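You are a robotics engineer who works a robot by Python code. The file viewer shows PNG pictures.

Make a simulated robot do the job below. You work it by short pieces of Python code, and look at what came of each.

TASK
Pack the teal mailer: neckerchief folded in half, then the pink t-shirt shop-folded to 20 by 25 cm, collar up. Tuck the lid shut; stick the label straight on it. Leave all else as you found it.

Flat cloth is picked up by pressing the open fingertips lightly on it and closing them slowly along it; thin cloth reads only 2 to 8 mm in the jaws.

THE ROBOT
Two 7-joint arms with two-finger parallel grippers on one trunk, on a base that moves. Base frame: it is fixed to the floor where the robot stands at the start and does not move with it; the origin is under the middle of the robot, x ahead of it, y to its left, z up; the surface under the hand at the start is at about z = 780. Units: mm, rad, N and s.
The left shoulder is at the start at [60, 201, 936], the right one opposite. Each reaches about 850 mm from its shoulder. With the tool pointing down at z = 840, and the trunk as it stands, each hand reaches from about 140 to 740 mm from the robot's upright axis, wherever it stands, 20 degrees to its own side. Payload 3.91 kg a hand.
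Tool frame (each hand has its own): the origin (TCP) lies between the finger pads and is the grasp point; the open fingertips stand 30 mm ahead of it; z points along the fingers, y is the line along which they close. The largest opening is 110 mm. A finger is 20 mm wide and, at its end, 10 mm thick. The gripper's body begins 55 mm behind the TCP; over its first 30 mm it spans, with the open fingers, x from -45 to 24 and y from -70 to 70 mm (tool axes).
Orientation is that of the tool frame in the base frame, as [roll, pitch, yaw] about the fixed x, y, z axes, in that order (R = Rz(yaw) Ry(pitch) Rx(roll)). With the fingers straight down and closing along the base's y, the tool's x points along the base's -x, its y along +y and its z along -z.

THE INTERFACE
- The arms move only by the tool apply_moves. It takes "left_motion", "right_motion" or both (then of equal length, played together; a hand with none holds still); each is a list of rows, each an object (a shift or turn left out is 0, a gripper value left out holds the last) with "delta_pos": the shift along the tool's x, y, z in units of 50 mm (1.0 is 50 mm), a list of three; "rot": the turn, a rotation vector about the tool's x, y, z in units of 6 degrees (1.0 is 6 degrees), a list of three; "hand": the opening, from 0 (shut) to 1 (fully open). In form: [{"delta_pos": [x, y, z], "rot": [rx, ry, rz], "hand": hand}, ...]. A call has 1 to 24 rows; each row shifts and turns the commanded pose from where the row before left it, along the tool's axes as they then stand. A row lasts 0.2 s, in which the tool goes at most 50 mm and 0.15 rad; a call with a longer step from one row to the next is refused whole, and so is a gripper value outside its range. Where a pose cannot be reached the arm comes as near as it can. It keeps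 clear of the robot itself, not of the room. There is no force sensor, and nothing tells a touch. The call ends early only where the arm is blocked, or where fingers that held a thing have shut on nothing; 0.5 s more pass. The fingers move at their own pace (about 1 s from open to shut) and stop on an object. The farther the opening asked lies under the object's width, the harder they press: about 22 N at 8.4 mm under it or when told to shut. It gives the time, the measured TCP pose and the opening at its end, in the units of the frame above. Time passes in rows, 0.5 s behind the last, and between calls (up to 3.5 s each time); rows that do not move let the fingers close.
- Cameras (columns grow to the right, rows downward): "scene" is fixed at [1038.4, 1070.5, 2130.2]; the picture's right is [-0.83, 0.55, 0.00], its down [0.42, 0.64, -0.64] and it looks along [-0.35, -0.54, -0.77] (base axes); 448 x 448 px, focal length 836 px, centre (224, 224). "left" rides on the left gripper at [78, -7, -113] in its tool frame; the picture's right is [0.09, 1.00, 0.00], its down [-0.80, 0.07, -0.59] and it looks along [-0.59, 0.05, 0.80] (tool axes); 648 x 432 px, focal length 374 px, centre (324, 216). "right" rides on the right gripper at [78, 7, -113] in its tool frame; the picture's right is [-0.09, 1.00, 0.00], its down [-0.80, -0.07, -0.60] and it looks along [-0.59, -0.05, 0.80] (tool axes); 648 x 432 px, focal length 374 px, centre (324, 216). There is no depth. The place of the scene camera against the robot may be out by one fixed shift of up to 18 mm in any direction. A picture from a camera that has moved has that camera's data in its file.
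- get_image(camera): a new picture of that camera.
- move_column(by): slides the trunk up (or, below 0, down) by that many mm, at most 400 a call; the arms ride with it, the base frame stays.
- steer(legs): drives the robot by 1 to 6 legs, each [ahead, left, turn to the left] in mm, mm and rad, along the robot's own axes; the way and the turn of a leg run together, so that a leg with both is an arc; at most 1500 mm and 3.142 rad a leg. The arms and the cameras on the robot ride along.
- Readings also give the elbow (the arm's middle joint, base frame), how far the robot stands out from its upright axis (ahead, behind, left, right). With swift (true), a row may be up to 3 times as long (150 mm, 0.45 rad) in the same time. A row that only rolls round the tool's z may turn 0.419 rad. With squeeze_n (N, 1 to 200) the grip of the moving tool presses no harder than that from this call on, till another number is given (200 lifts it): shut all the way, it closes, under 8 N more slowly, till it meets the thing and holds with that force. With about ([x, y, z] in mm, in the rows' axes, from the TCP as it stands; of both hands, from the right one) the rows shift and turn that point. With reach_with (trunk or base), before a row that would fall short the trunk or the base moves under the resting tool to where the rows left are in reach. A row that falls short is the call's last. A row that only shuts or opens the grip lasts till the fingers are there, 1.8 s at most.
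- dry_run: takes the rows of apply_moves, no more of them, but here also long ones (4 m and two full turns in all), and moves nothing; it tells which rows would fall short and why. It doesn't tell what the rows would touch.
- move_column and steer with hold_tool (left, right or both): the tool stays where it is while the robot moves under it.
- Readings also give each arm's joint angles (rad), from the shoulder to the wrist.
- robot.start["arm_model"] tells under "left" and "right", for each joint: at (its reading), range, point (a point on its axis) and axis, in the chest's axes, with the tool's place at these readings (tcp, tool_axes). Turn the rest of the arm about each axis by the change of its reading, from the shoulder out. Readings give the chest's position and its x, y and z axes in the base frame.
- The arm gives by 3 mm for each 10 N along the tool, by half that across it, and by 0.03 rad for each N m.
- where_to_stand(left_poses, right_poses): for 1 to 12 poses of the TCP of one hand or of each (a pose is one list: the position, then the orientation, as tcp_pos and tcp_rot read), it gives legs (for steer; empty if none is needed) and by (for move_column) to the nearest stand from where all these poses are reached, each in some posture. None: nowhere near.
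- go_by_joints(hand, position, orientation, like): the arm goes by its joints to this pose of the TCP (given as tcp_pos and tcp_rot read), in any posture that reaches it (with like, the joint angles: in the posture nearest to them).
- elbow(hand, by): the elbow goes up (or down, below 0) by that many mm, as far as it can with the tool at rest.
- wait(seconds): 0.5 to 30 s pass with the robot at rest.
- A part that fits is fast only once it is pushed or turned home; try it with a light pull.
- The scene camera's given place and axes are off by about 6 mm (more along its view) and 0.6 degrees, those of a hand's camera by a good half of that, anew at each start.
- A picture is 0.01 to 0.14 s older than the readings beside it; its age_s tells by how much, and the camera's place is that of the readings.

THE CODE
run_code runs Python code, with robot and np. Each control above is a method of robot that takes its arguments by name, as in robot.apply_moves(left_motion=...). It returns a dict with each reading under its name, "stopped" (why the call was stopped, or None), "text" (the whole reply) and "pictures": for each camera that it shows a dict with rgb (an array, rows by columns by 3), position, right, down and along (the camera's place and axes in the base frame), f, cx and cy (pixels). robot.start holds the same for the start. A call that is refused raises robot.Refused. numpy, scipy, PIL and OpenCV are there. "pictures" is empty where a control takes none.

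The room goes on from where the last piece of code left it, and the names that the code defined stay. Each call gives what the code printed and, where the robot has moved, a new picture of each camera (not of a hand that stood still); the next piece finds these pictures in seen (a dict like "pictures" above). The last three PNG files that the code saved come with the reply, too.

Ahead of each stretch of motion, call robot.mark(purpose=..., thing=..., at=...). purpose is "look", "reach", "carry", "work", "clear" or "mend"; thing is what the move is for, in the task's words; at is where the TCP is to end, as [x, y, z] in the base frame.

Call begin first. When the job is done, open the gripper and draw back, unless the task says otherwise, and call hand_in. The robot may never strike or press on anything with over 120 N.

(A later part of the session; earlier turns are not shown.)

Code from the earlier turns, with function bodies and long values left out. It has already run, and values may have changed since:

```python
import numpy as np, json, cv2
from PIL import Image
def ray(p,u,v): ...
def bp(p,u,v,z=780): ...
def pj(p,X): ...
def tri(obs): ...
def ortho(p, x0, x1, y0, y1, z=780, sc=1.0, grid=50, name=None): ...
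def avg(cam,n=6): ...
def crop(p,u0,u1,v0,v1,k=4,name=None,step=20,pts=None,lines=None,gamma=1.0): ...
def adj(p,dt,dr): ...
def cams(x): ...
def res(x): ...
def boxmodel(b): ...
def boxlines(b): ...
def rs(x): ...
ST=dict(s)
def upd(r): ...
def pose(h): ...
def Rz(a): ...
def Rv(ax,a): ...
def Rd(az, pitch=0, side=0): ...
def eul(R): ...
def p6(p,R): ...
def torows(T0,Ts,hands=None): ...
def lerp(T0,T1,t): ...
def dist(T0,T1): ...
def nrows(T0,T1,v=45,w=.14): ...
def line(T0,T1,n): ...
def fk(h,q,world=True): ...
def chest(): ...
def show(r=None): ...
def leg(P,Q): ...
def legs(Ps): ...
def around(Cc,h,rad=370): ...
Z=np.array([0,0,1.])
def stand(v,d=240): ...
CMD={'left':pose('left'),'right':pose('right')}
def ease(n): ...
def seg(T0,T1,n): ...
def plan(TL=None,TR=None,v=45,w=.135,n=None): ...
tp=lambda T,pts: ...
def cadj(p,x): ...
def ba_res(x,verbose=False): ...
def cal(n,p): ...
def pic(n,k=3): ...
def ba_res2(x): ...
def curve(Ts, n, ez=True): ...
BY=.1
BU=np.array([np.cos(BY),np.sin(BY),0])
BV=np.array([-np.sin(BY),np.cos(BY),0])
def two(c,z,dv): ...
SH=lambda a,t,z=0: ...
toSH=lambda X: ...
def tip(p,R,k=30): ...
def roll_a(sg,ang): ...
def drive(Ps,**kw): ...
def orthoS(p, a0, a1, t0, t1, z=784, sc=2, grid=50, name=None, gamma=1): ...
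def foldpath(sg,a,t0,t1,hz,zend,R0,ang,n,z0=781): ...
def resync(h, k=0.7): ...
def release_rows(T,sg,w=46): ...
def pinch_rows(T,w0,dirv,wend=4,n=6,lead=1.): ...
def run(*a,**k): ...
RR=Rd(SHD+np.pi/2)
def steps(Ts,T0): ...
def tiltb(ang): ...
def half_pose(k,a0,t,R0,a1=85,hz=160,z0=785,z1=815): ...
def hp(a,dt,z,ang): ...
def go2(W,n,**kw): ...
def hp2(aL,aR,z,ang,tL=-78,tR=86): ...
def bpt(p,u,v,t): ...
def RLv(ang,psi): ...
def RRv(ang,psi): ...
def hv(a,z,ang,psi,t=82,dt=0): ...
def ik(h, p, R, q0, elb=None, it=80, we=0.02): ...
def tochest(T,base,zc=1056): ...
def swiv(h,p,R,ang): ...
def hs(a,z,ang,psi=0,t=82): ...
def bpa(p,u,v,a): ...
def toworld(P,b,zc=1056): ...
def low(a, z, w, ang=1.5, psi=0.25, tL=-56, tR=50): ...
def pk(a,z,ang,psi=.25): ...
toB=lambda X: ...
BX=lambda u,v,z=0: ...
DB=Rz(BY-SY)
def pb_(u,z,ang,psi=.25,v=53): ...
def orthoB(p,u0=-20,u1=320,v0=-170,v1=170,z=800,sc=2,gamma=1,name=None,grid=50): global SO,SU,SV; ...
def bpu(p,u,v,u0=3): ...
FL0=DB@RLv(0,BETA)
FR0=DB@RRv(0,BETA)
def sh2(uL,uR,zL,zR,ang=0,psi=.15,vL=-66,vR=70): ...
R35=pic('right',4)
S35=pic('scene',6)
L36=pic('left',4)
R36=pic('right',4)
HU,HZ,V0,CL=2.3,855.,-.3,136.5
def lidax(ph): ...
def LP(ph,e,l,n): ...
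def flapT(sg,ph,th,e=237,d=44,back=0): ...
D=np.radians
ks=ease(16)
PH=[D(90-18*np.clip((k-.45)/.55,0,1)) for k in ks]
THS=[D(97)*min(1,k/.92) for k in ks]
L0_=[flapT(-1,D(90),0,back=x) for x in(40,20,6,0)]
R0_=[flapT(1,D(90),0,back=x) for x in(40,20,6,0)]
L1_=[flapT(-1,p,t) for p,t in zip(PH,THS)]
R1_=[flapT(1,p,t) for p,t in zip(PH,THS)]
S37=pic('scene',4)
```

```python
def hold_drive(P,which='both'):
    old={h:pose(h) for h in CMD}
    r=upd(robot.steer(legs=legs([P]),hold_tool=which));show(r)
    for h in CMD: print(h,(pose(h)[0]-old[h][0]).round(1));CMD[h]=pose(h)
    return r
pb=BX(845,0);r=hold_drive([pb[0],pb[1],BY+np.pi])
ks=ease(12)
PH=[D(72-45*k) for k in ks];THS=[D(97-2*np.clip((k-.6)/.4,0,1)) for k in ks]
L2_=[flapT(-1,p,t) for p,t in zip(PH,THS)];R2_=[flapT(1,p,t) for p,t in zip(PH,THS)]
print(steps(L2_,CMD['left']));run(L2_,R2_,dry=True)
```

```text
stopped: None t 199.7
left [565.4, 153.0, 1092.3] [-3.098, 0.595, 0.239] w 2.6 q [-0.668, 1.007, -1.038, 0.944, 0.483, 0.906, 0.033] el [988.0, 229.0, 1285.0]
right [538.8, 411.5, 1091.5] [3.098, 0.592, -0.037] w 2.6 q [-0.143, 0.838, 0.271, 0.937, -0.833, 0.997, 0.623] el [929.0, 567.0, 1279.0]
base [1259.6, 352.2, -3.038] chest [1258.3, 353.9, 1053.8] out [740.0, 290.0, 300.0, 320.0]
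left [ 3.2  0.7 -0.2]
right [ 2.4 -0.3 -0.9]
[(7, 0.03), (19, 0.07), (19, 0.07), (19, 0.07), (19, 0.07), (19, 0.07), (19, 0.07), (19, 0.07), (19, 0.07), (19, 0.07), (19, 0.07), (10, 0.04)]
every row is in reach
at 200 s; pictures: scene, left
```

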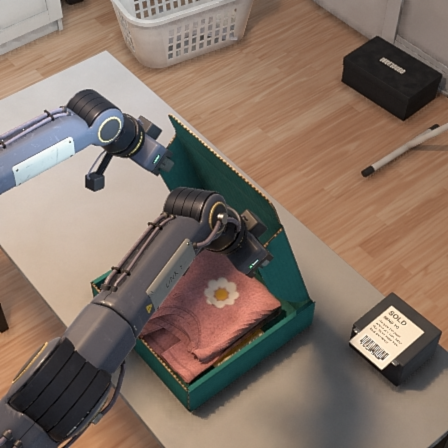

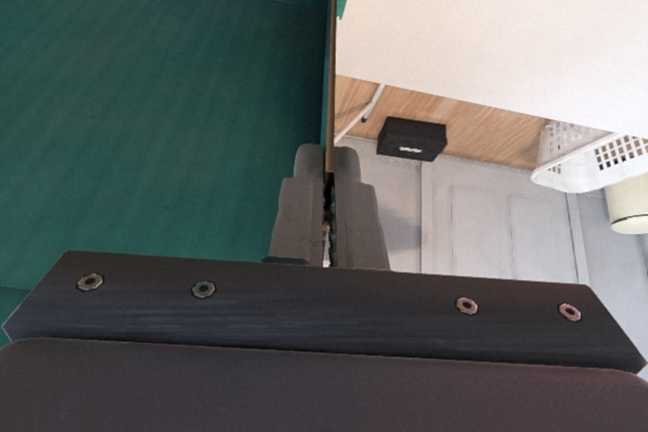

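```python
PH=[D(72-32*k) for k in ease(9)]
r=run([flapT(-1,p,D(97)) for p in PH],[flapT(1,p,D(97)) for p in PH],frm='cmd')
L38=pic('left',3);R38=pic('right',3);S38=pic('scene',6)
crop(S38,80,350,160,420,4,'b.png',gamma=.7)
Image.fromarray(np.hstack([crop(L38,260,420,0,200,4,gamma=.7),crop(R38,230,390,0,200,4,gamma=.6)])).save('a.png')
```

```text
stopped: None t 202.1
left [666.2, 162.3, 986.9] [-2.925, 1.145, 0.372] w 2.6 q [-0.656, 0.782, -0.576, 1.934, 0.372, -0.578, -0.072] el [1028.0, 182.0, 1329.0]
right [639.9, 421.7, 986.2] [2.923, 1.143, -0.173] w 2.9 q [-0.232, 0.695, -0.023, 1.932, -2.58, 0.726, 2.59] el [967.0, 569.0, 1315.0]
base [1259.5, 352.2, -3.038] chest [1258.7, 353.8, 1053.9] out [640.0, 290.0, 300.0, 310.0]
left err [-0.1 -0.5  0.8] 0.008
right err [-0.4 -0.1  0.1] 0.007
at 202 s; pictures: scene, right, left, b.png, a.png
```

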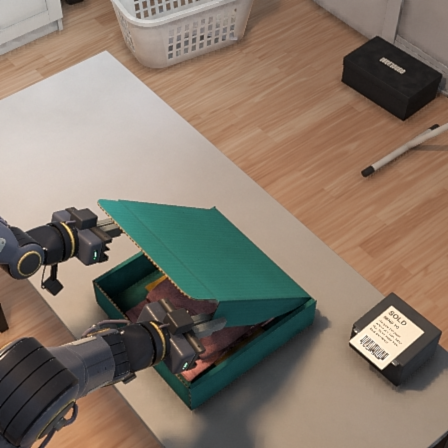

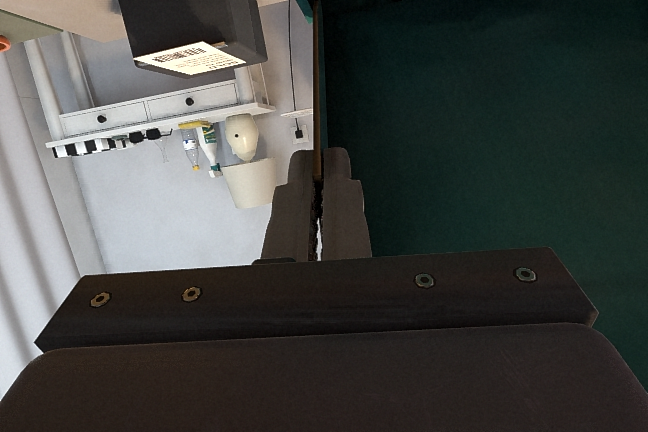

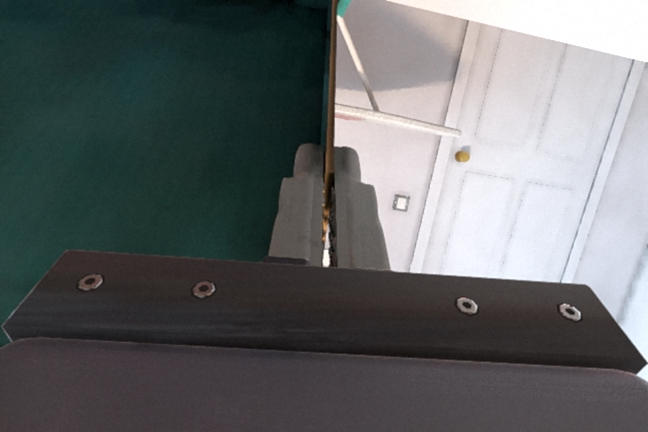

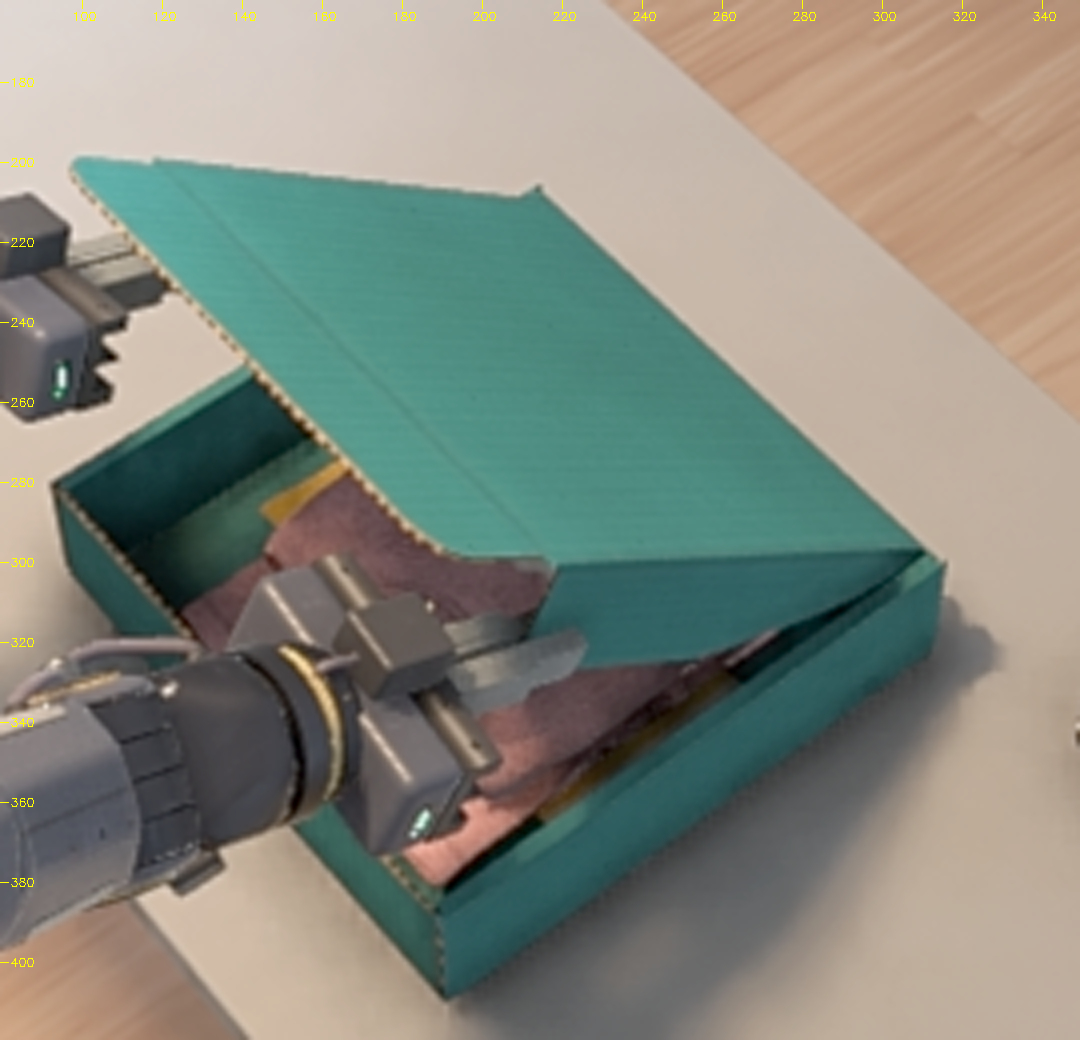

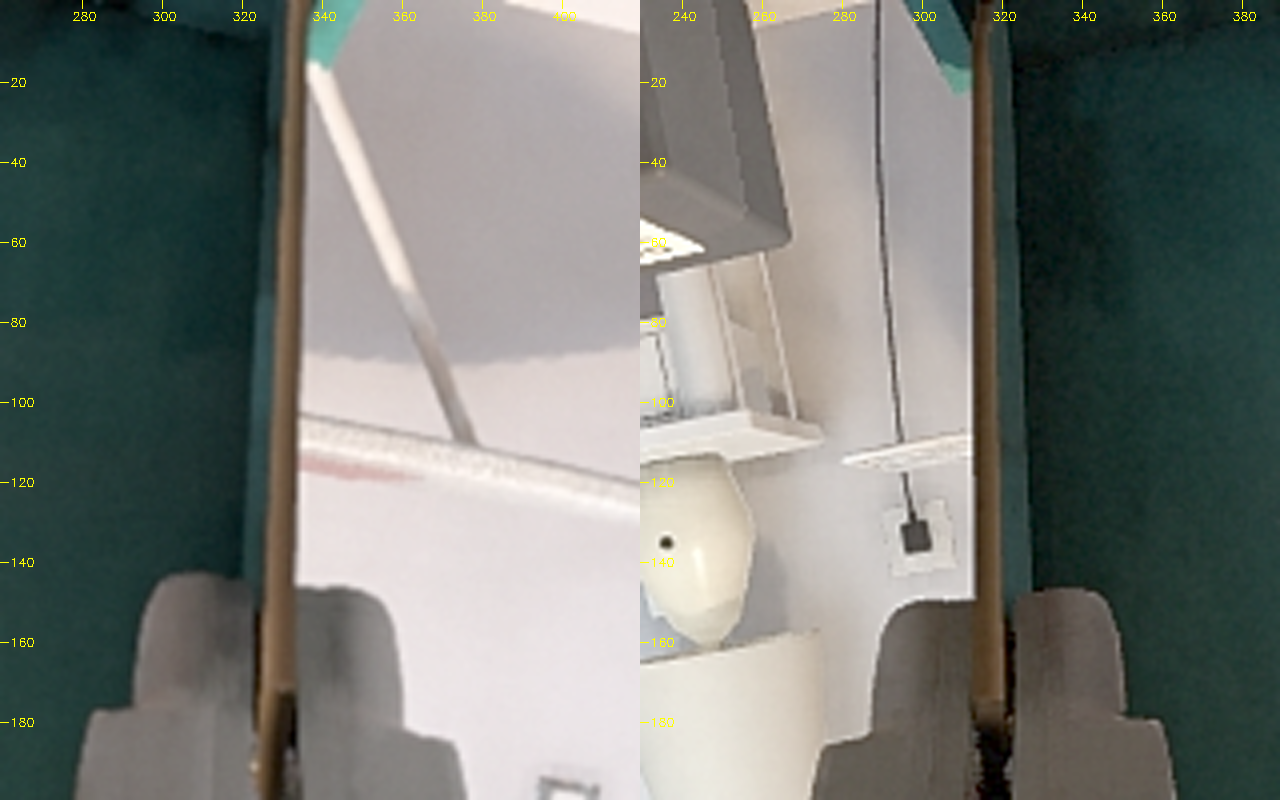

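```python
PH=[D(40-13*k) for k in ease(5)];THS=[D(97-4*k) for k in ease(5)]
L=[flapT(-1,p,t) for p,t in zip(PH,THS)];R=[flapT(1,p,t) for p,t in zip(PH,THS)]
if run(L,R,dry=True):
    r=run(L,R,frm='cmd')
    L39=pic('left',3);R39=pic('right',3);S39=pic('scene',8)
    def lidlines(ph,ga=0,du=0,dv=0,th=D(90)):
        o=BU*du+BV*dv;f=lambda e,l,n:LP(ph,e,l,n)+o
        t=lambda l,g:f(290+g*np.cos(ga),l,g*np.sin(ga))
        Ls=[[f(0,-137,-1.4),f(290,-137,-1.4),f(290,137,-1.4),f(0,137,-1.4)],[t(-133,0),t(-133,45),t(-116,63),t(116,63),t(133,45),t(133,0)]]
        for sg in(-1,1): Ls.append([f(e,sg*(137+d*np.cos(th)),d*np.sin(th)) for e,d in[(284,0),(263,65),(126,65),(59,46),(19,25),(2,3)]])
        Ls.append([BX(u,v,z)+o for u,v,z in[(1,-147,856),(297,-147,856),(297,147,856),(1,147,856),(1,147,780),(297,147,780),(297,-147,780),(297,-147,856)]])
        return Ls
    crop(S39,70,340,180,420,5,'b.png',gamma=.7,lines=lidlines(D(27)))
    crop(S35,70,340,180,420,5,'a.png',gamma=.7,lines=lidlines(D(90))[-1:])
```

```text
right hand would fall short: row 5 (row 5: joint 5, 7 at its end (1 is at the shoulder); short by 8.0 mm and 0.035 rad; another posture of the arm reaches the last pose; with reach_with the robot looks for a place from which the rows are in reach)
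at 202 s; pictures: scene
```

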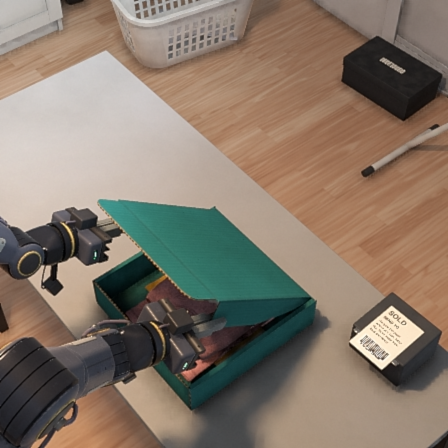

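```python
def grip_pts(T,w):
    P=[]
    def bx(x0,x1,y0,y1,z0,z1,st=8):
        g=[np.linspace(a,b,max(2,int((b-a)/st)+1)) for a,b in((x0,x1),(y0,y1),(z0,z1))]
        return np.stack(np.meshgrid(*g),-1).reshape(-1,3)
    F=[]
    for sg in(-1,1):
        a=bx(-10,10,w/2,w/2+10,8,30,4);b_=bx(-11,11,w/2,w/2+18,-55,8,5);F+= [a*[1,sg,1],b_*[1,sg,1]]
    hw=max(63,w/2+16)
    Bd=[bx(-45,24,-hw,hw,-110,-55),bx(-45,45,-45,45,-205,-110,15),bx(58,98,-22,22,-135,-95)]
    f=lambda A:T[0]+np.vstack(A)@T[1].T
    return f(F),f(Bd)
def box_pts(ph,ga=0,du=0,dv=0):
    P=[]
    for u in np.arange(0,298,4):
        for v in(-147,-139,139,147):
            for z in(856,846,820,790): P.append(BX(u,v,z))
    for v in np.arange(-147,148,4):
        for u in(1,297):
            for z in(856,846,820,790): P.append(BX(u,v,z))
    for e in np.arange(0,291,5):
        for l in np.arange(-137,138,5.48): P.append(LP(ph,e,l,-1.4))
    for g in np.arange(0,64,4.5):
        for l in np.linspace(-1,1,54)*(133 if g<46 else 133-(g-45)): P.append(LP(ph,290+g*np.cos(ga),l,g*np.sin(ga)))
    for sg in(-1,1):
        for d_ in np.arange(0,66,5):
            for e in np.arange(np.interp(d_,[0,25,46,65],[0,19,59,126]),284.1-d_*21/65,4): P.append(LP(ph,e,sg*137,d_))
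    return np.array(P)+BU*du+BV*dv
from scipy.spatial import cKDTree
def clear(Ts,ws,ph,ga=0):
    tr=cKDTree(box_pts(ph,ga));o=[]
    for T,w in zip(Ts,ws):
        F,Bd=grip_pts(T,w);o.append((int(tr.query(F)[0].min()),int(tr.query(Bd)[0].min()),int(Bd[:,2].min())))
    return o
def forkT(ph,back=0,e=222,l=121,n=32,chi=D(55)):
    E,N=lidax(ph);z=-E*np.cos(chi)-BV*np.sin(chi);x=-E*np.sin(chi)+BV*np.cos(chi)
    R=np.array([x,np.cross(z,x),z]).T
    return tip(LP(ph,e,l,n)-z*back,R)
PF=D(26)
Tr=flapT(1,D(32),D(95));Tb=flapT(1,D(32),D(95),back=50);Tf=forkT(PF,back=48)
Rm=lerp(Tb,Tf,.3)[1];Rm2=lerp(Tb,Tf,.75)[1]
path=curve([Tb,tip(LP(D(29),300,185,58),Rm),tip(LP(D(27),275,192,40),Rm2),Tf],14)
ws=list(np.interp(np.arange(14),[0,4,11,13],[14,14,88,88]))
print(dist(Tb,Tf),steps(path,Tb));print(clear(path,ws,D(32)));print(clear(path,ws,PF))
fin=[forkT(PF,back=x) for x in(30,15,0)];print(clear(fin,[88]*3,PF),clear(fin[-1:],[67],PF,D(60)),clear(fin[-1:],[67],PF,D(120)))
run(None,[flapT(1,D(36),D(96)),Tr,Tb]+path+fin+[forkT(D(19))],dry=True)
```

```text
(np.float64(75.29691006354841), np.float64(1.7959779930652338)) [(11, 0.07), (22, 0.14), (18, 0.14), (12, 0.14), (6, 0.14), (6, 0.14), (7, 0.14), (8, 0.14), (9, 0.14), (8, 0.14), (8, 0.14), (12, 0.14), (16, 0.14), (8, 0.07)]
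[(22, 51, 891), (29, 68, 882), (40, 84, 874), (48, 100, 868), (51, 110, 865), (51, 113, 864), (49, 111, 865), (48, 109, 868), (47, 109, 873), (47, 111, 880), (48, 109, 888), (43, 96, 890), (26, 80, 891), (17, 71, 891)]
[(18, 32, 891), (25, 43, 882), (36, 57, 874), (45, 72, 868), (49, 83, 865), (48, 92, 864), (46, 96, 865), (44, 98, 868), (43, 100, 873), (41, 101, 880), (39, 99, 888), (32, 90, 890), (24, 77, 891), (20, 71, 891)]
[(11, 56, 887), (10, 44, 883), (10, 31, 879)] [(0, 31, 879)] [(0, 33, 879)]
right hand would fall short: row 5, 6, 7, 8, 9, 10, 11, 12, 13, 14, 15, 16, 17, 19 (row 5: joint 5 at its end (1 is at the shoulder); short by 21.0 mm and 0.14 rad; another posture of the arm reaches the last pose; with reach_with the robot looks for a place from which the rows are in reach)
at 202 s; pictures: scene
```

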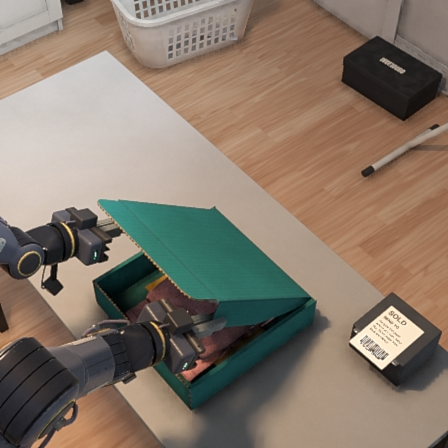

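```python
b=np.array(ST['robot x, y, heading'])
def cur_swivel(h):
    p,R=tochest(pose(h),b,ST['chest position'][2]);el=fk(h,ST[h+'_joint angles'])[2][3]
    return min(range(-90,180,2),key=lambda s_:np.linalg.norm(swiv(h,p,R,D(s_))-el))
print(cur_swivel('right'),cur_swivel('left'))
for sw in(-20,0,20,40,60):
    q=np.array(ST['right_joint angles']);print('swivel',sw)
    for nm,T in(('now',pose('right')),('32',Tr),('back',Tb),('p3',path[3]),('p6',path[6]),('p9',path[9]),('pre',Tf),('fork',forkT(PF)),('19',forkT(D(19)))):
        p,R=tochest(T,b,1054);q,e,pts=ik('right',p,R,q,swiv('right',p,R,D(sw)),it=40);print('   ',nm,q)
```

```text
18 -2
swivel -20
    now [-0.88  0.94 -0.91  1.93 -3.03  0.51  3.55]
    32 [-0.8   1.06 -0.81  2.02 -2.92  0.86  3.49]
    back [-0.91  1.   -0.85  2.19 -2.9   0.92  3.5 ]
    p3 [-0.51  0.99 -0.86  2.25 -3.46  1.44  3.24]
    p6 [-0.29  0.97 -0.86  2.1  -3.85  1.57  2.95]
    p9 [-0.17  0.97 -0.85  1.87 -4.18  1.56  2.77]
    pre [-0.16  1.02 -0.83  1.59 -4.45  1.49  2.62]
    fork [-0.21  1.09 -0.8   1.52 -4.37  1.42  2.65]
    19 [-0.16  1.16 -0.76  1.54 -4.29  1.48  2.44]
swivel 0
    now [-0.6   0.77 -0.51  1.93 -2.74  0.59  3.  ]
    32 [-0.52  0.89 -0.45  2.02 -2.85  0.94  3.11]
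    back [-0.61  0.81 -0.48  2.19 -2.82  1.01  3.12]
    p3 [-0.21  0.8  -0.5   2.25 -3.53  1.33  2.93]
    p6 [ 0.    0.79 -0.48  2.1  -3.98  1.35  2.73]
    p9 [ 0.1   0.81 -0.45  1.87 -4.35  1.3   2.64]
    pre [ 0.08  0.88 -0.44  1.59 -4.68  1.24  2.58]
    fork [ 0.01  0.95 -0.42  1.52 -4.6   1.18  2.59]
    19 [ 0.06  1.03 -0.4   1.54 -4.51  1.24  2.36]
swivel 20
    now [-0.2   0.7   0.01  1.93 -2.58  0.73  2.57]
    32 [-0.16  0.82 -0.    2.02 -2.82  1.03  2.76]
    back [-0.2   0.74  0.01  2.19 -2.79  1.12  2.78]
    p3 [ 0.21  0.72 -0.01  2.25 -3.56  1.2   2.61]
    p6 [ 0.41  0.73  0.02  2.1  -4.06  1.11  2.51]
    p9 [ 0.48  0.75  0.04  1.87 -4.51  1.02  2.55]
    pre [ 0.39  0.83  0.03  1.59 -4.93  0.98  2.61]
    fork [ 0.29  0.91  0.01  1.52 -4.85  0.93  2.59]
    19 [ 0.33  0.98  0.01  1.54 -4.74  0.99  2.34]
swivel 40
    now [ 0.2   0.77  0.52  1.93 -2.53  0.9   2.23]
    32 [ 0.21  0.89  0.45  2.02 -2.83  1.13  2.43]
    back [ 0.21  0.82  0.49  2.19 -2.8   1.23  2.45]
    p3 [ 0.64  0.79  0.48  2.25 -3.54  1.07  2.28]
    p6 [ 0.82  0.8   0.51  2.1  -4.08  0.85  2.29]
    p9 [ 0.84  0.83  0.52  1.87 -4.68  0.73  2.51]
    pre [ 0.69  0.89  0.48  1.59 -5.25  0.74  2.73]
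    fork [ 0.57  0.96  0.44  1.52 -5.16  0.69  2.69]
    19 [ 0.6   1.03  0.41  1.54 -5.02  0.74  2.39]
swivel 60
    now [ 0.47  0.95  0.92  1.93 -2.55  1.07  1.94]
    32 [ 0.49  1.05  0.81  2.02 -2.88  1.21  2.11]
    back [ 0.51  1.    0.85  2.19 -2.84  1.33  2.13]
    p3 [ 0.94  0.98  0.85  2.25 -3.47  0.95  1.92]
    p6 [ 1.1   0.99  0.88  2.1  -4.01  0.6   1.99]
    p9 [ 1.1   1.    0.9   1.87 -4.91  0.44  2.55]
    pre [ 0.92  1.04  0.87  1.59 -5.72  0.55  3.03]
    fork [ 0.79  1.1   0.82  1.52 -5.65  0.5   2.98]
    19 [ 0.81  1.16  0.77  1.54 -5.44  0.52  2.6 ]
at 202 s; pictures: none, as the robot has not moved
```

```python
def forkT(ph,back=0,e=222,l=121,n=32,chi=D(55),sg=-1):
    E,N=lidax(ph);z=-E*np.cos(chi)-sg*BV*np.sin(chi);x=-E*np.sin(chi)+sg*BV*np.cos(chi)
    R=np.array([x,np.cross(z,x),z]).T
    return tip(LP(ph,e,sg*l,n)-z*back,R)
PF=D(33)
Tr=flapT(-1,PF,D(95));Tb=flapT(-1,PF,D(92),back=48);Tf=forkT(PF,back=45)
path=curve([Tb,tip(LP(PF,292,-178,52),lerp(Tb,Tf,.33)[1]),tip(LP(PF,270,-182,38),lerp(Tb,Tf,.75)[1]),Tf],15)
wsp=list(np.interp(np.arange(15),[0,4,11,14],[14,14,88,88]))
print(steps(path,Tb));print(clear(path,wsp,PF))
fin=[forkT(PF,back=x) for x in(28,12,0)]
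run([Tr,Tb]+path+fin+[forkT(D(25)),forkT(D(19))],None,dry=True)
run(None,[flapT(1,D(36),D(96)),flapT(1,PF,D(95))],dry=True)
```

```text
[(8, 0.06), (15, 0.12), (13, 0.12), (10, 0.12), (7, 0.12), (5, 0.12), (6, 0.12), (7, 0.12), (7, 0.12), (8, 0.12), (7, 0.12), (8, 0.12), (10, 0.12), (12, 0.12), (6, 0.06)]
[(19, 47, 902), (22, 56, 898), (27, 65, 896), (33, 75, 894), (37, 84, 893), (38, 91, 893), (38, 94, 895), (36, 95, 897), (34, 95, 901), (32, 94, 907), (31, 93, 913), (28, 89, 920), (24, 82, 925), (20, 73, 925), (18, 68, 926)]
every row is in reach
every row is in reach
at 202 s; pictures: scene
```

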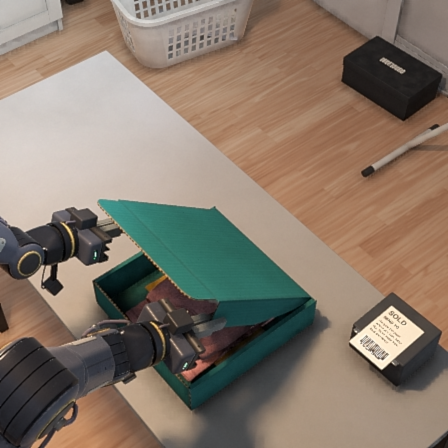

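```python
r=run([flapT(-1,D(p),D(t)) for p,t in[(38.5,97),(35.5,96),(33,95)]],[flapT(1,D(p),D(t)) for p,t in[(38.5,97),(35.5,96),(33,95)]],frm='cmd',quiet=True)
robot.mark(purpose="reach",thing="mailer's lid (hold it from the side)",at=[float(x) for x in forkT(PF)[0]])
L=[flapT(-1,PF,D(94)),flapT(-1,PF,D(92),back=8),flapT(-1,PF,D(92),back=28),Tb]+path
r=run(L,None,[14,14,14,14]+wsp,frm='cmd')
L39=pic('left',3);R39=pic('right',3);S39=pic('scene',8)
def lidlines(ph,ga=0,du=0,dv=0,th=D(90)):
    o=BU*du+BV*dv;f=lambda e,l,n:LP(ph,e,l,n)+o
    t=lambda l,g:f(290+g*np.cos(ga),l,g*np.sin(ga))
    Ls=[[f(0,-137,-1.4),f(290,-137,-1.4),f(290,137,-1.4),f(0,137,-1.4)],[t(-133,0),t(-133,45),t(-116,63),t(116,63),t(133,45),t(133,0)]]
    for sg in(-1,1): Ls.append([f(e,sg*(137+d*np.cos(th)),d*np.sin(th)) for e,d in[(284,0),(263,65),(126,65),(59,46),(19,25),(2,3)]])
    Ls.append([BX(u,v,z)+o for u,v,z in[(1,-147,856),(297,-147,856),(297,147,856),(1,147,856),(1,147,780),(297,147,780),(297,-147,780),(297,-147,856)]])
    return Ls
crop(S39,70,340,180,420,5,'b.png',gamma=.7,lines=lidlines(PF))
crop(L39,0,648,0,300,2,'a.png',gamma=.9,lines=[l for l in lidlines(PF)[:3]])
```

```text
stopped: None t 207.3
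left [673.8, 110.0, 972.5] [1.925, 0.461, -2.349] w 87.8 q [-0.236, 0.99, -0.916, 1.515, -1.368, -1.484, -0.281] el [948.0, 118.0, 1251.0]
right [653.8, 424.1, 956.6] [2.894, 1.265, -0.18] w 2.6 q [-0.119, 0.801, 0.059, 2.012, -2.805, 1.0, 2.702] el [936.0, 578.0, 1285.0]
base [1259.5, 352.2, -3.038] chest [1258.4, 353.3, 1053.7] out [660.0, 290.0, 410.0, 320.0]
left err [-0.4 -1.  -0. ] 0.003
at 207 s; pictures: scene, right, left, b.png, a.png
```

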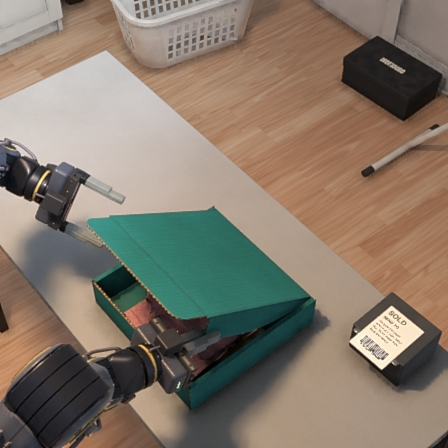

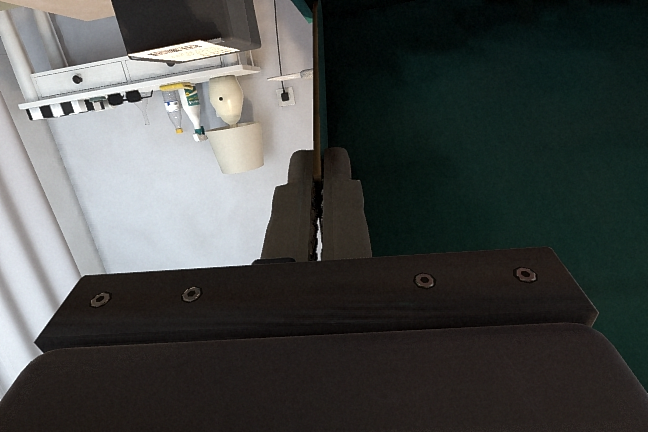

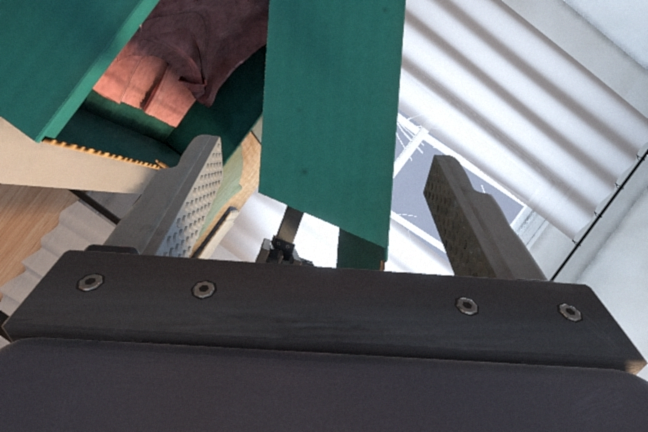

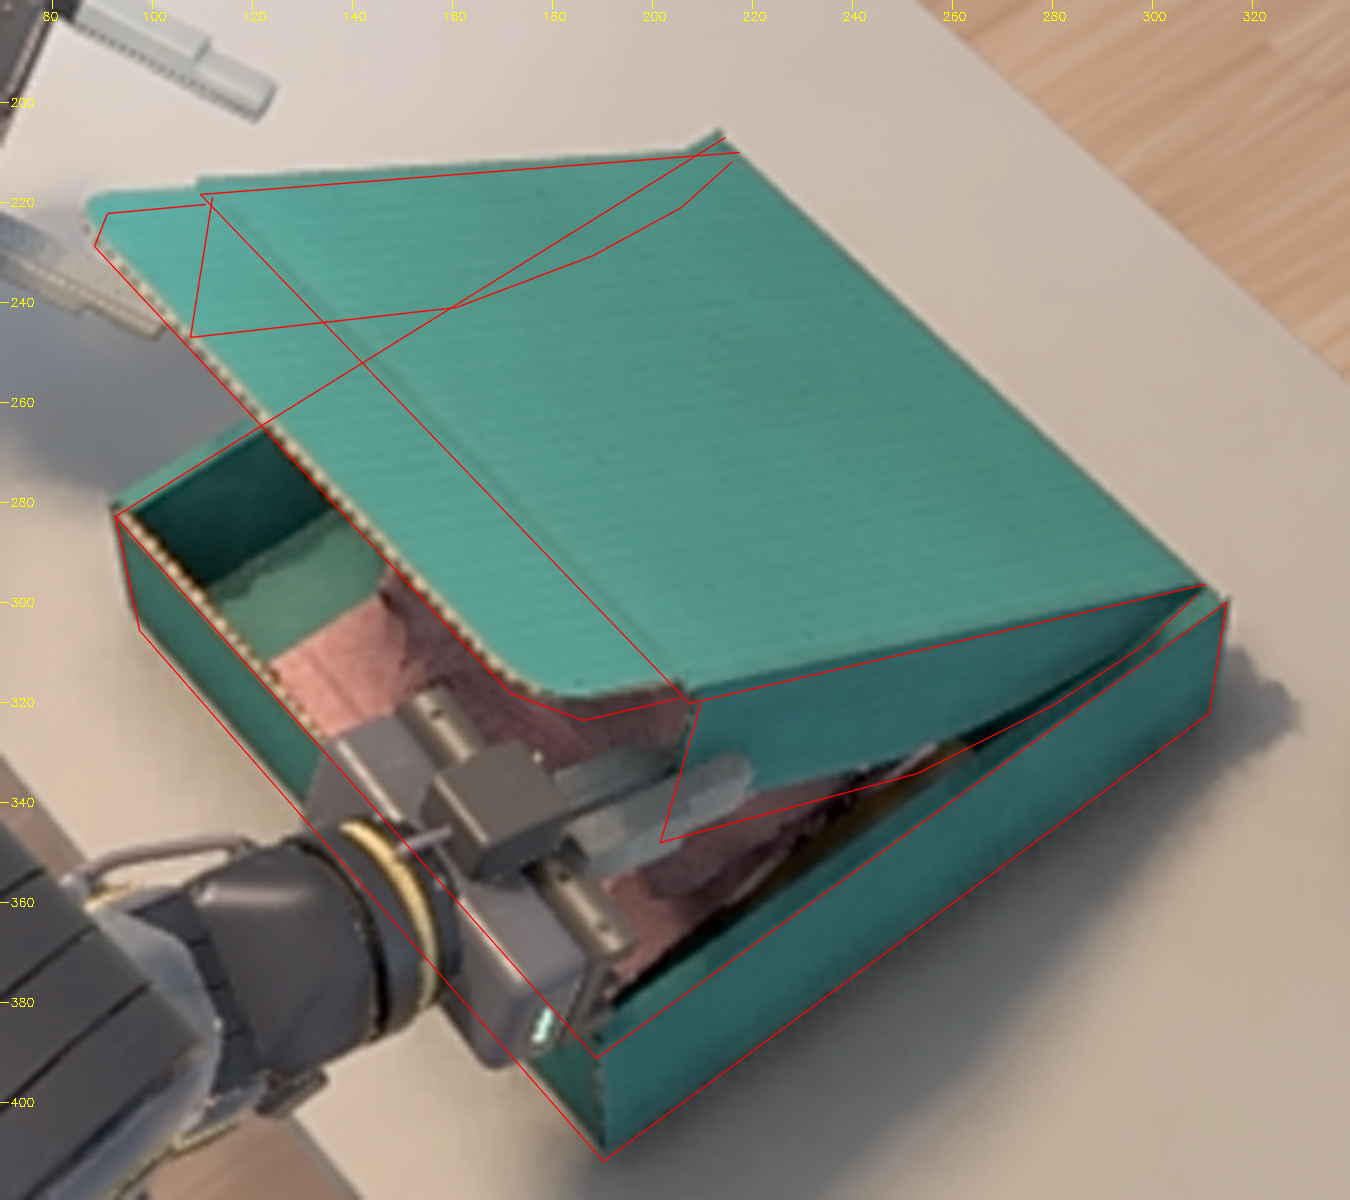

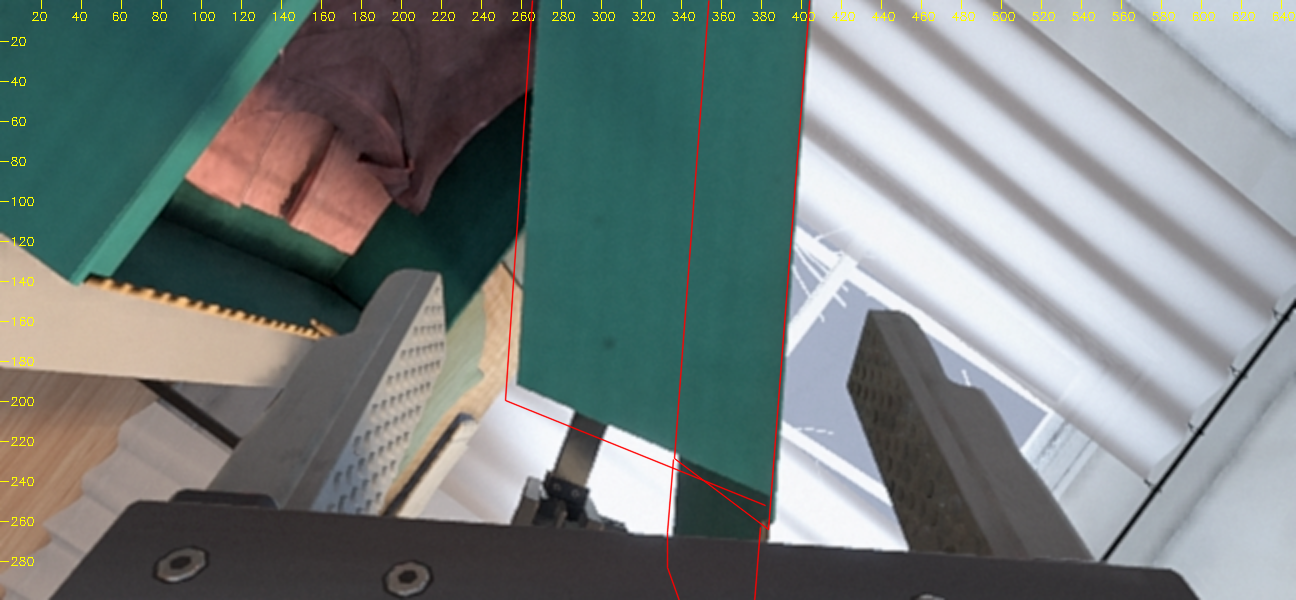

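```python
S=pic('scene',4);Lp=pic('left');Rp=pic('right')
uv=pj(S,BX(150,0,860));print(uv)
u0,v0=int(uv[0]),int(uv[1])
crop(S,max(u0-130,0),min(u0+130,448),max(v0-130,0),min(v0+130,448),4,'s.png')
crop(Lp,0,648,0,432,2,'l.png',lines=lidlines(D(33)),step=50)
crop(Rp,0,648,0,432,2,'r.png',step=50)
show()
```

```text
[202.24 290.27]
left [673.8, 110.0, 972.5] [1.925, 0.461, -2.349] w 87.8 q [-0.236, 0.99, -0.916, 1.515, -1.368, -1.484, -0.281] el [948.0, 118.0, 1251.0]
right [653.8, 424.1, 956.6] [2.894, 1.265, -0.18] w 2.6 q [-0.119, 0.801, 0.059, 2.012, -2.805, 1.0, 2.702] el [936.0, 578.0, 1285.0]
base [1259.5, 352.2, -3.038] chest [1258.4, 353.3, 1053.7] out [660.0, 290.0, 410.0, 320.0]
at 207 s; pictures: s.png, l.png, r.png
```

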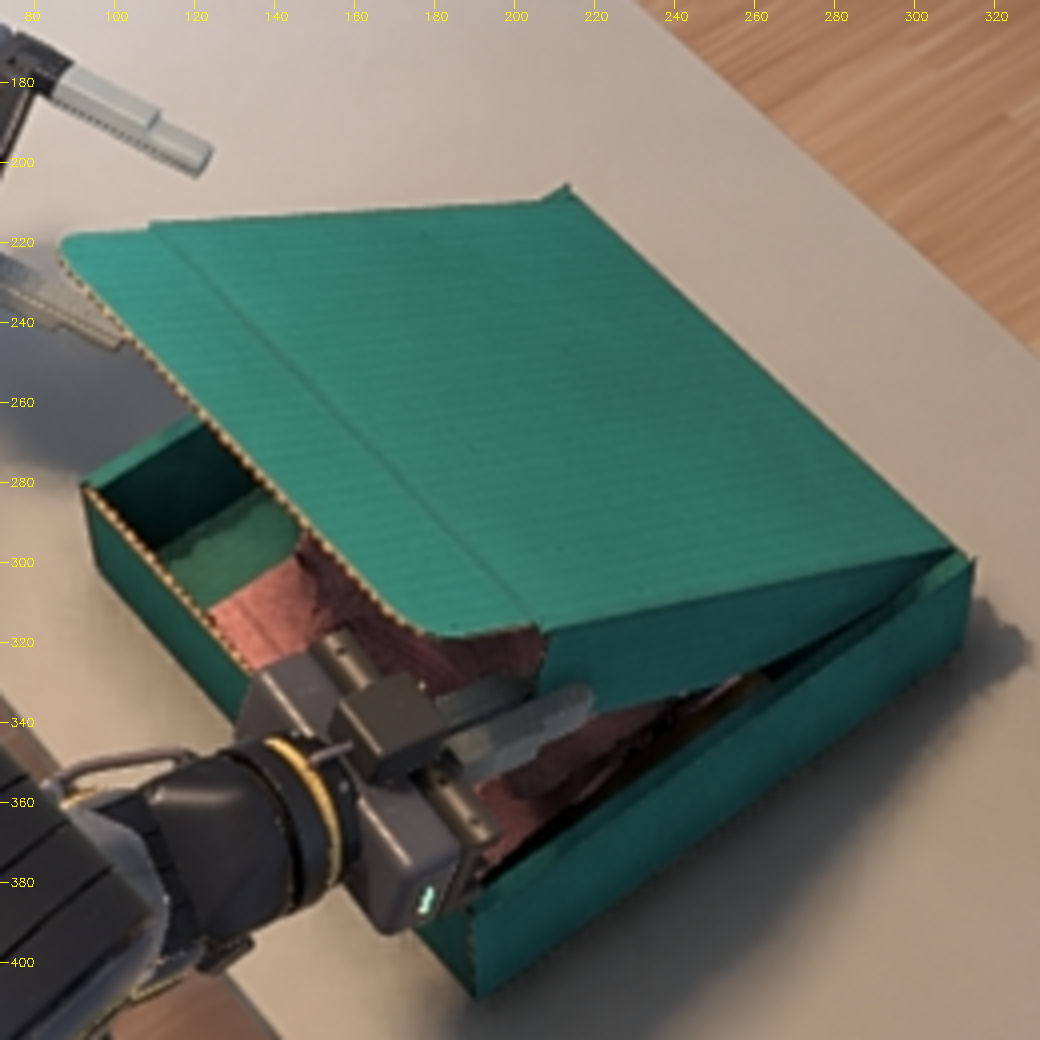

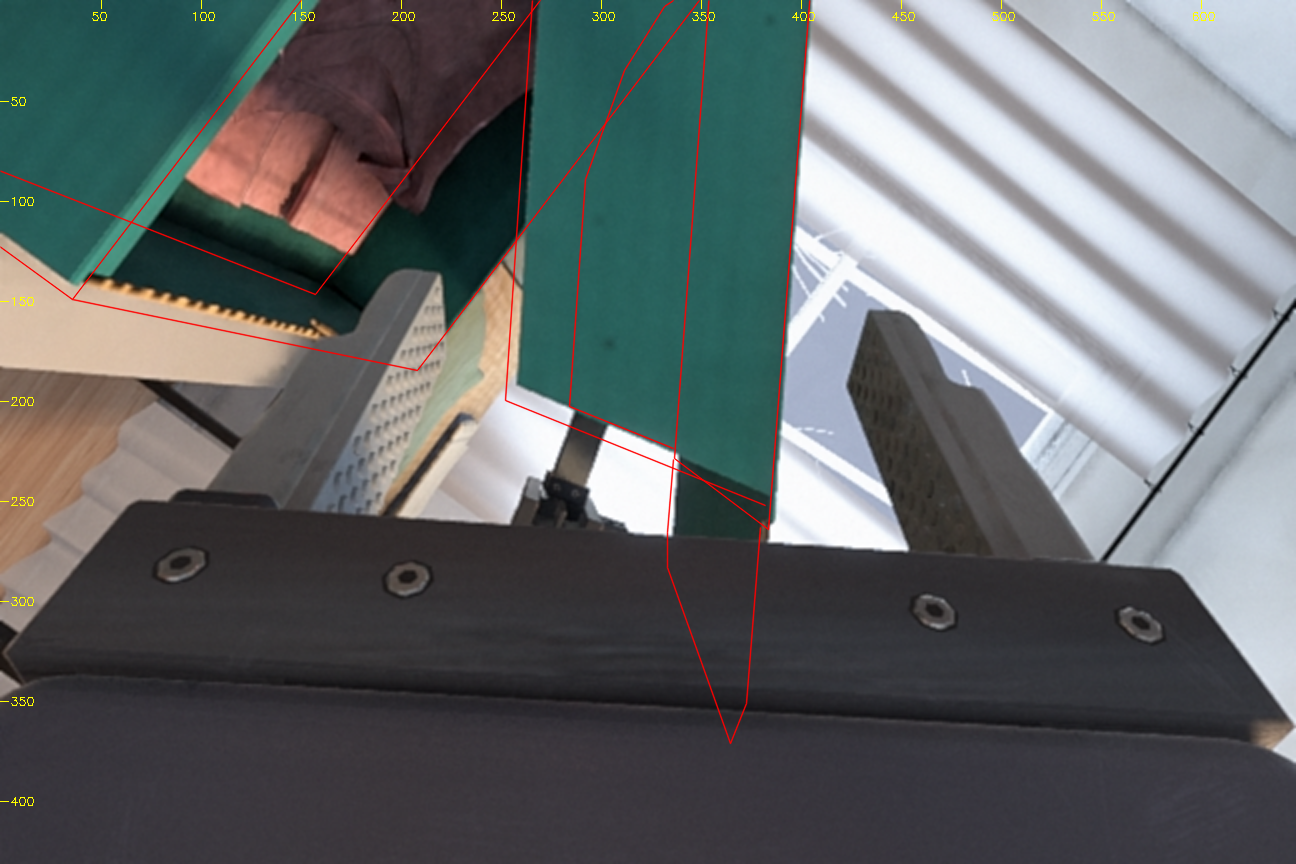

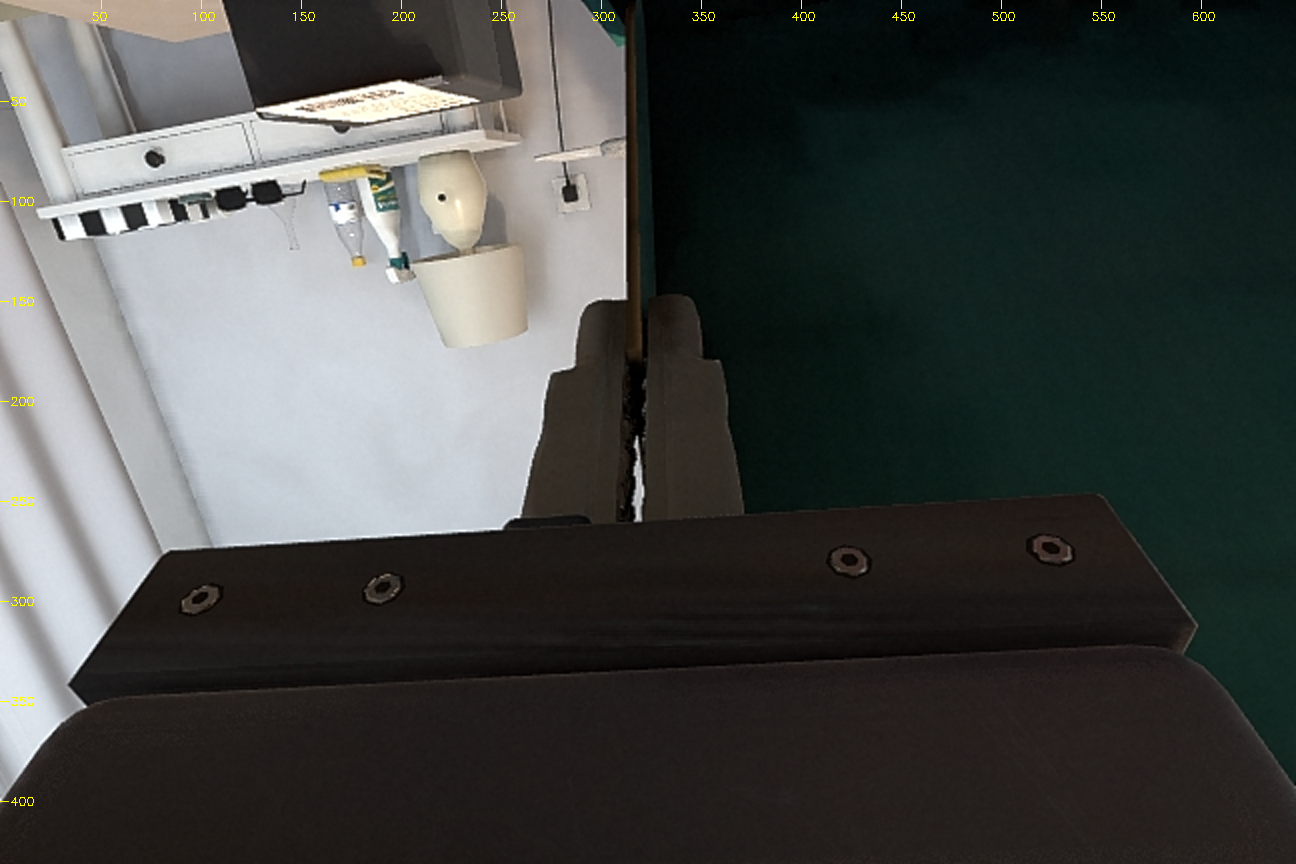

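```python
Ls=[forkT(PF,back=b) for b in (30,14,3,0,0)]
print(steps(Ls,CMD['left']),clear(Ls,[88,86,80,70,66],PF))
robot.mark(purpose='reach',thing='lid of the teal mailer',at=Ls[-1][0].round().tolist())
r=run(L=Ls,hl=[88,86,80,70,66],frm='cmd')
Lp=pic('left');crop(Lp,0,648,0,432,2,'l.png',step=50)
```

```text
[(15, 0.0), (16, 0.0), (11, 0.0), (3, 0.0), (0, 0.0)] [(11, 56, 921), (9, 43, 916), (6, 34, 913), (1, 31, 912), (0, 31, 912)]
stopped: None t 208.8
left [648.4, 145.2, 958.9] [1.927, 0.464, -2.349] w 68.0 q [-0.267, 1.049, -0.866, 1.461, -1.316, -1.407, -0.257] el [939.0, 134.0, 1239.0]
right [653.8, 424.1, 956.5] [2.892, 1.265, -0.178] w 2.9 q [-0.119, 0.801, 0.059, 2.012, -2.805, 1.0, 2.704] el [936.0, 578.0, 1285.0]
base [1259.5, 352.2, -3.038] chest [1258.4, 353.3, 1053.8] out [680.0, 290.0, 370.0, 320.0]
left err [-0.6 -0.4  0.5] 0.003
at 209 s; pictures: scene, left, l.png
```

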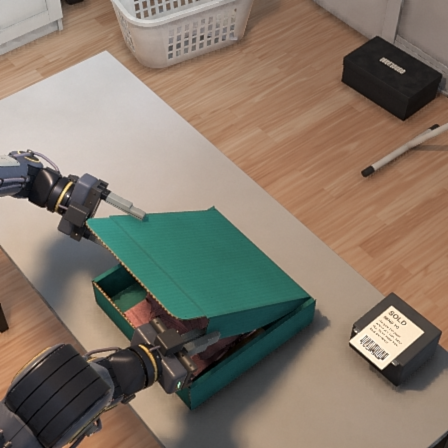

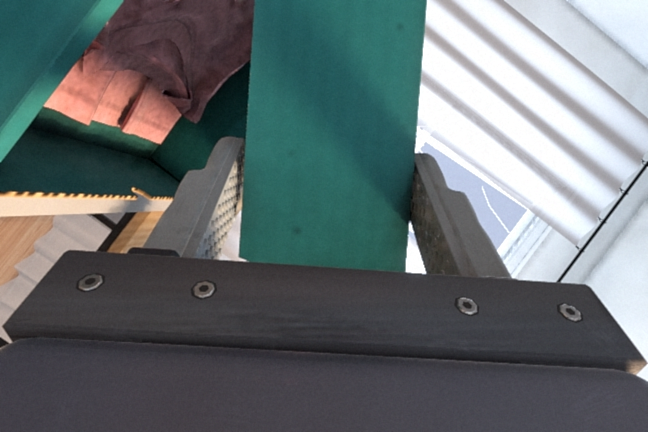

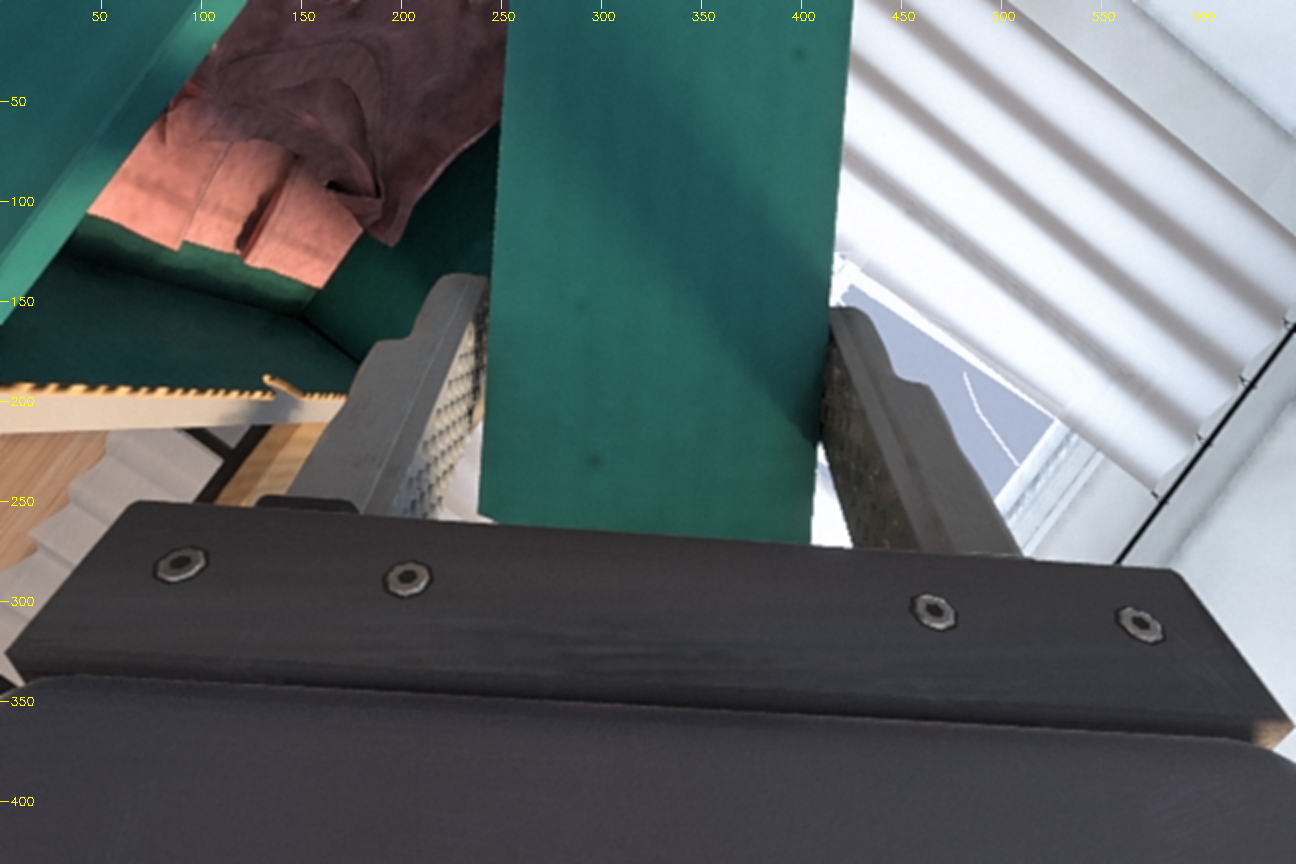

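```python
print([j['range'] for j in robot.start['arm_model']['right']['joints']] if 'joints' in robot.start['arm_model']['right'] else robot.start['arm_model']['right'])
EC=290.
def crad(ph,ga,dB,w,be,l=0,gap=0,cam=1):
    # finger B (near/lower) touches the outer face of the tuck flap dB from the crease; be: tool z from the lid normal
    E,N=lidax(ph);z=-E*np.sin(be)+N*np.cos(be);yB=E*np.cos(be)+N*np.sin(be)
    f=E*np.cos(ga)+N*np.sin(ga);o=E*np.sin(ga)-N*np.cos(ga)
    Pi=LP(ph,EC,l,0)+f*dB+o*(1.4+gap)
    if ga<be: Pi=Pi+o*10*np.sin(be-ga)
    x=cam*BV;R=np.array([x,np.cross(z,x),z]).T
    return tip(Pi-yB*w/2,R)
P1=D(21.5)
T0=crad(P1,0,42,45,D(45),gap=12);print(toB(T0[0]),T0[1].round(2))
print((DB@RR).round(2))
print(dist(CMD['right'],T0))
```

```text
{'at': [-1.14057, 0.46722, -0.32393, 1.80956, -0.09913, 1.15052, 0.88279], 'range': [[-2.25147, 2.25147], [-1.46608, 2.05949], [-2.56563, 2.56563], [0.03491, 2.6529], [-2.86234, 2.86234], [-2.00713, 2.00713], [-3.00197, 3.00197]], 'point': [[59.4, -146.9, -151.0], [59.3, -202.2, 0.1], [78.2, -194.4, 99.4], [122.5, -176.0, 331.1], [180.4, -105.6, 290.4], [303.5, 43.9, 203.8], [303.5, 43.9, 133.8]], 'axis': [[0.0007, 0.3437, -0.9391], [-0.909, 0.3917, 0.1427], [0.1871, 0.0775, 0.9793], [-0.7431, 0.6632, 0.0895], [0.5801, 0.705, -0.408], [-0.7725, 0.6351, -0.0009], [0.0007, -0.0005, -1.0]], 'slides': [False, False, False, False, False, False, False], 'tcp': [303.6, 43.8, -1.2], 'tool_axes': [[-1.0, 0.0001, -0.0007], [0.0002, 1.0, -0.0005], [0.0007, -0.0005, -1.0]]}
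[ 295.02   -0.3  1032.21] [[-0.1   0.91 -0.4 ]
 [ 1.    0.09 -0.04]
 [ 0.   -0.4  -0.92]]
[[-0.1  1.   0. ]
 [ 1.   0.1  0. ]
 [ 0.   0.  -1. ]]
(np.float64(157.85071728747252), np.float64(1.8270824211238605))
at 209 s; pictures: none, as the robot has not moved
```

```python
def track(h,Ts,q0=None,elb=None,pr=1):
    q=np.array(ST[h+'_joint angles'] if q0 is None else q0,float);out=[]
    for i,T in enumerate(Ts):
        p,R=tochest(T)
        q,e,pts=ik(h,p,R,q,elb=elb,it=30);out.append(q.copy())
        if pr and (i%pr==0 or i==len(Ts)-1): print(i,q.round(2),round(e,1))
    return out
```

```text
at 209 s; pictures: none, as the robot has not moved
```

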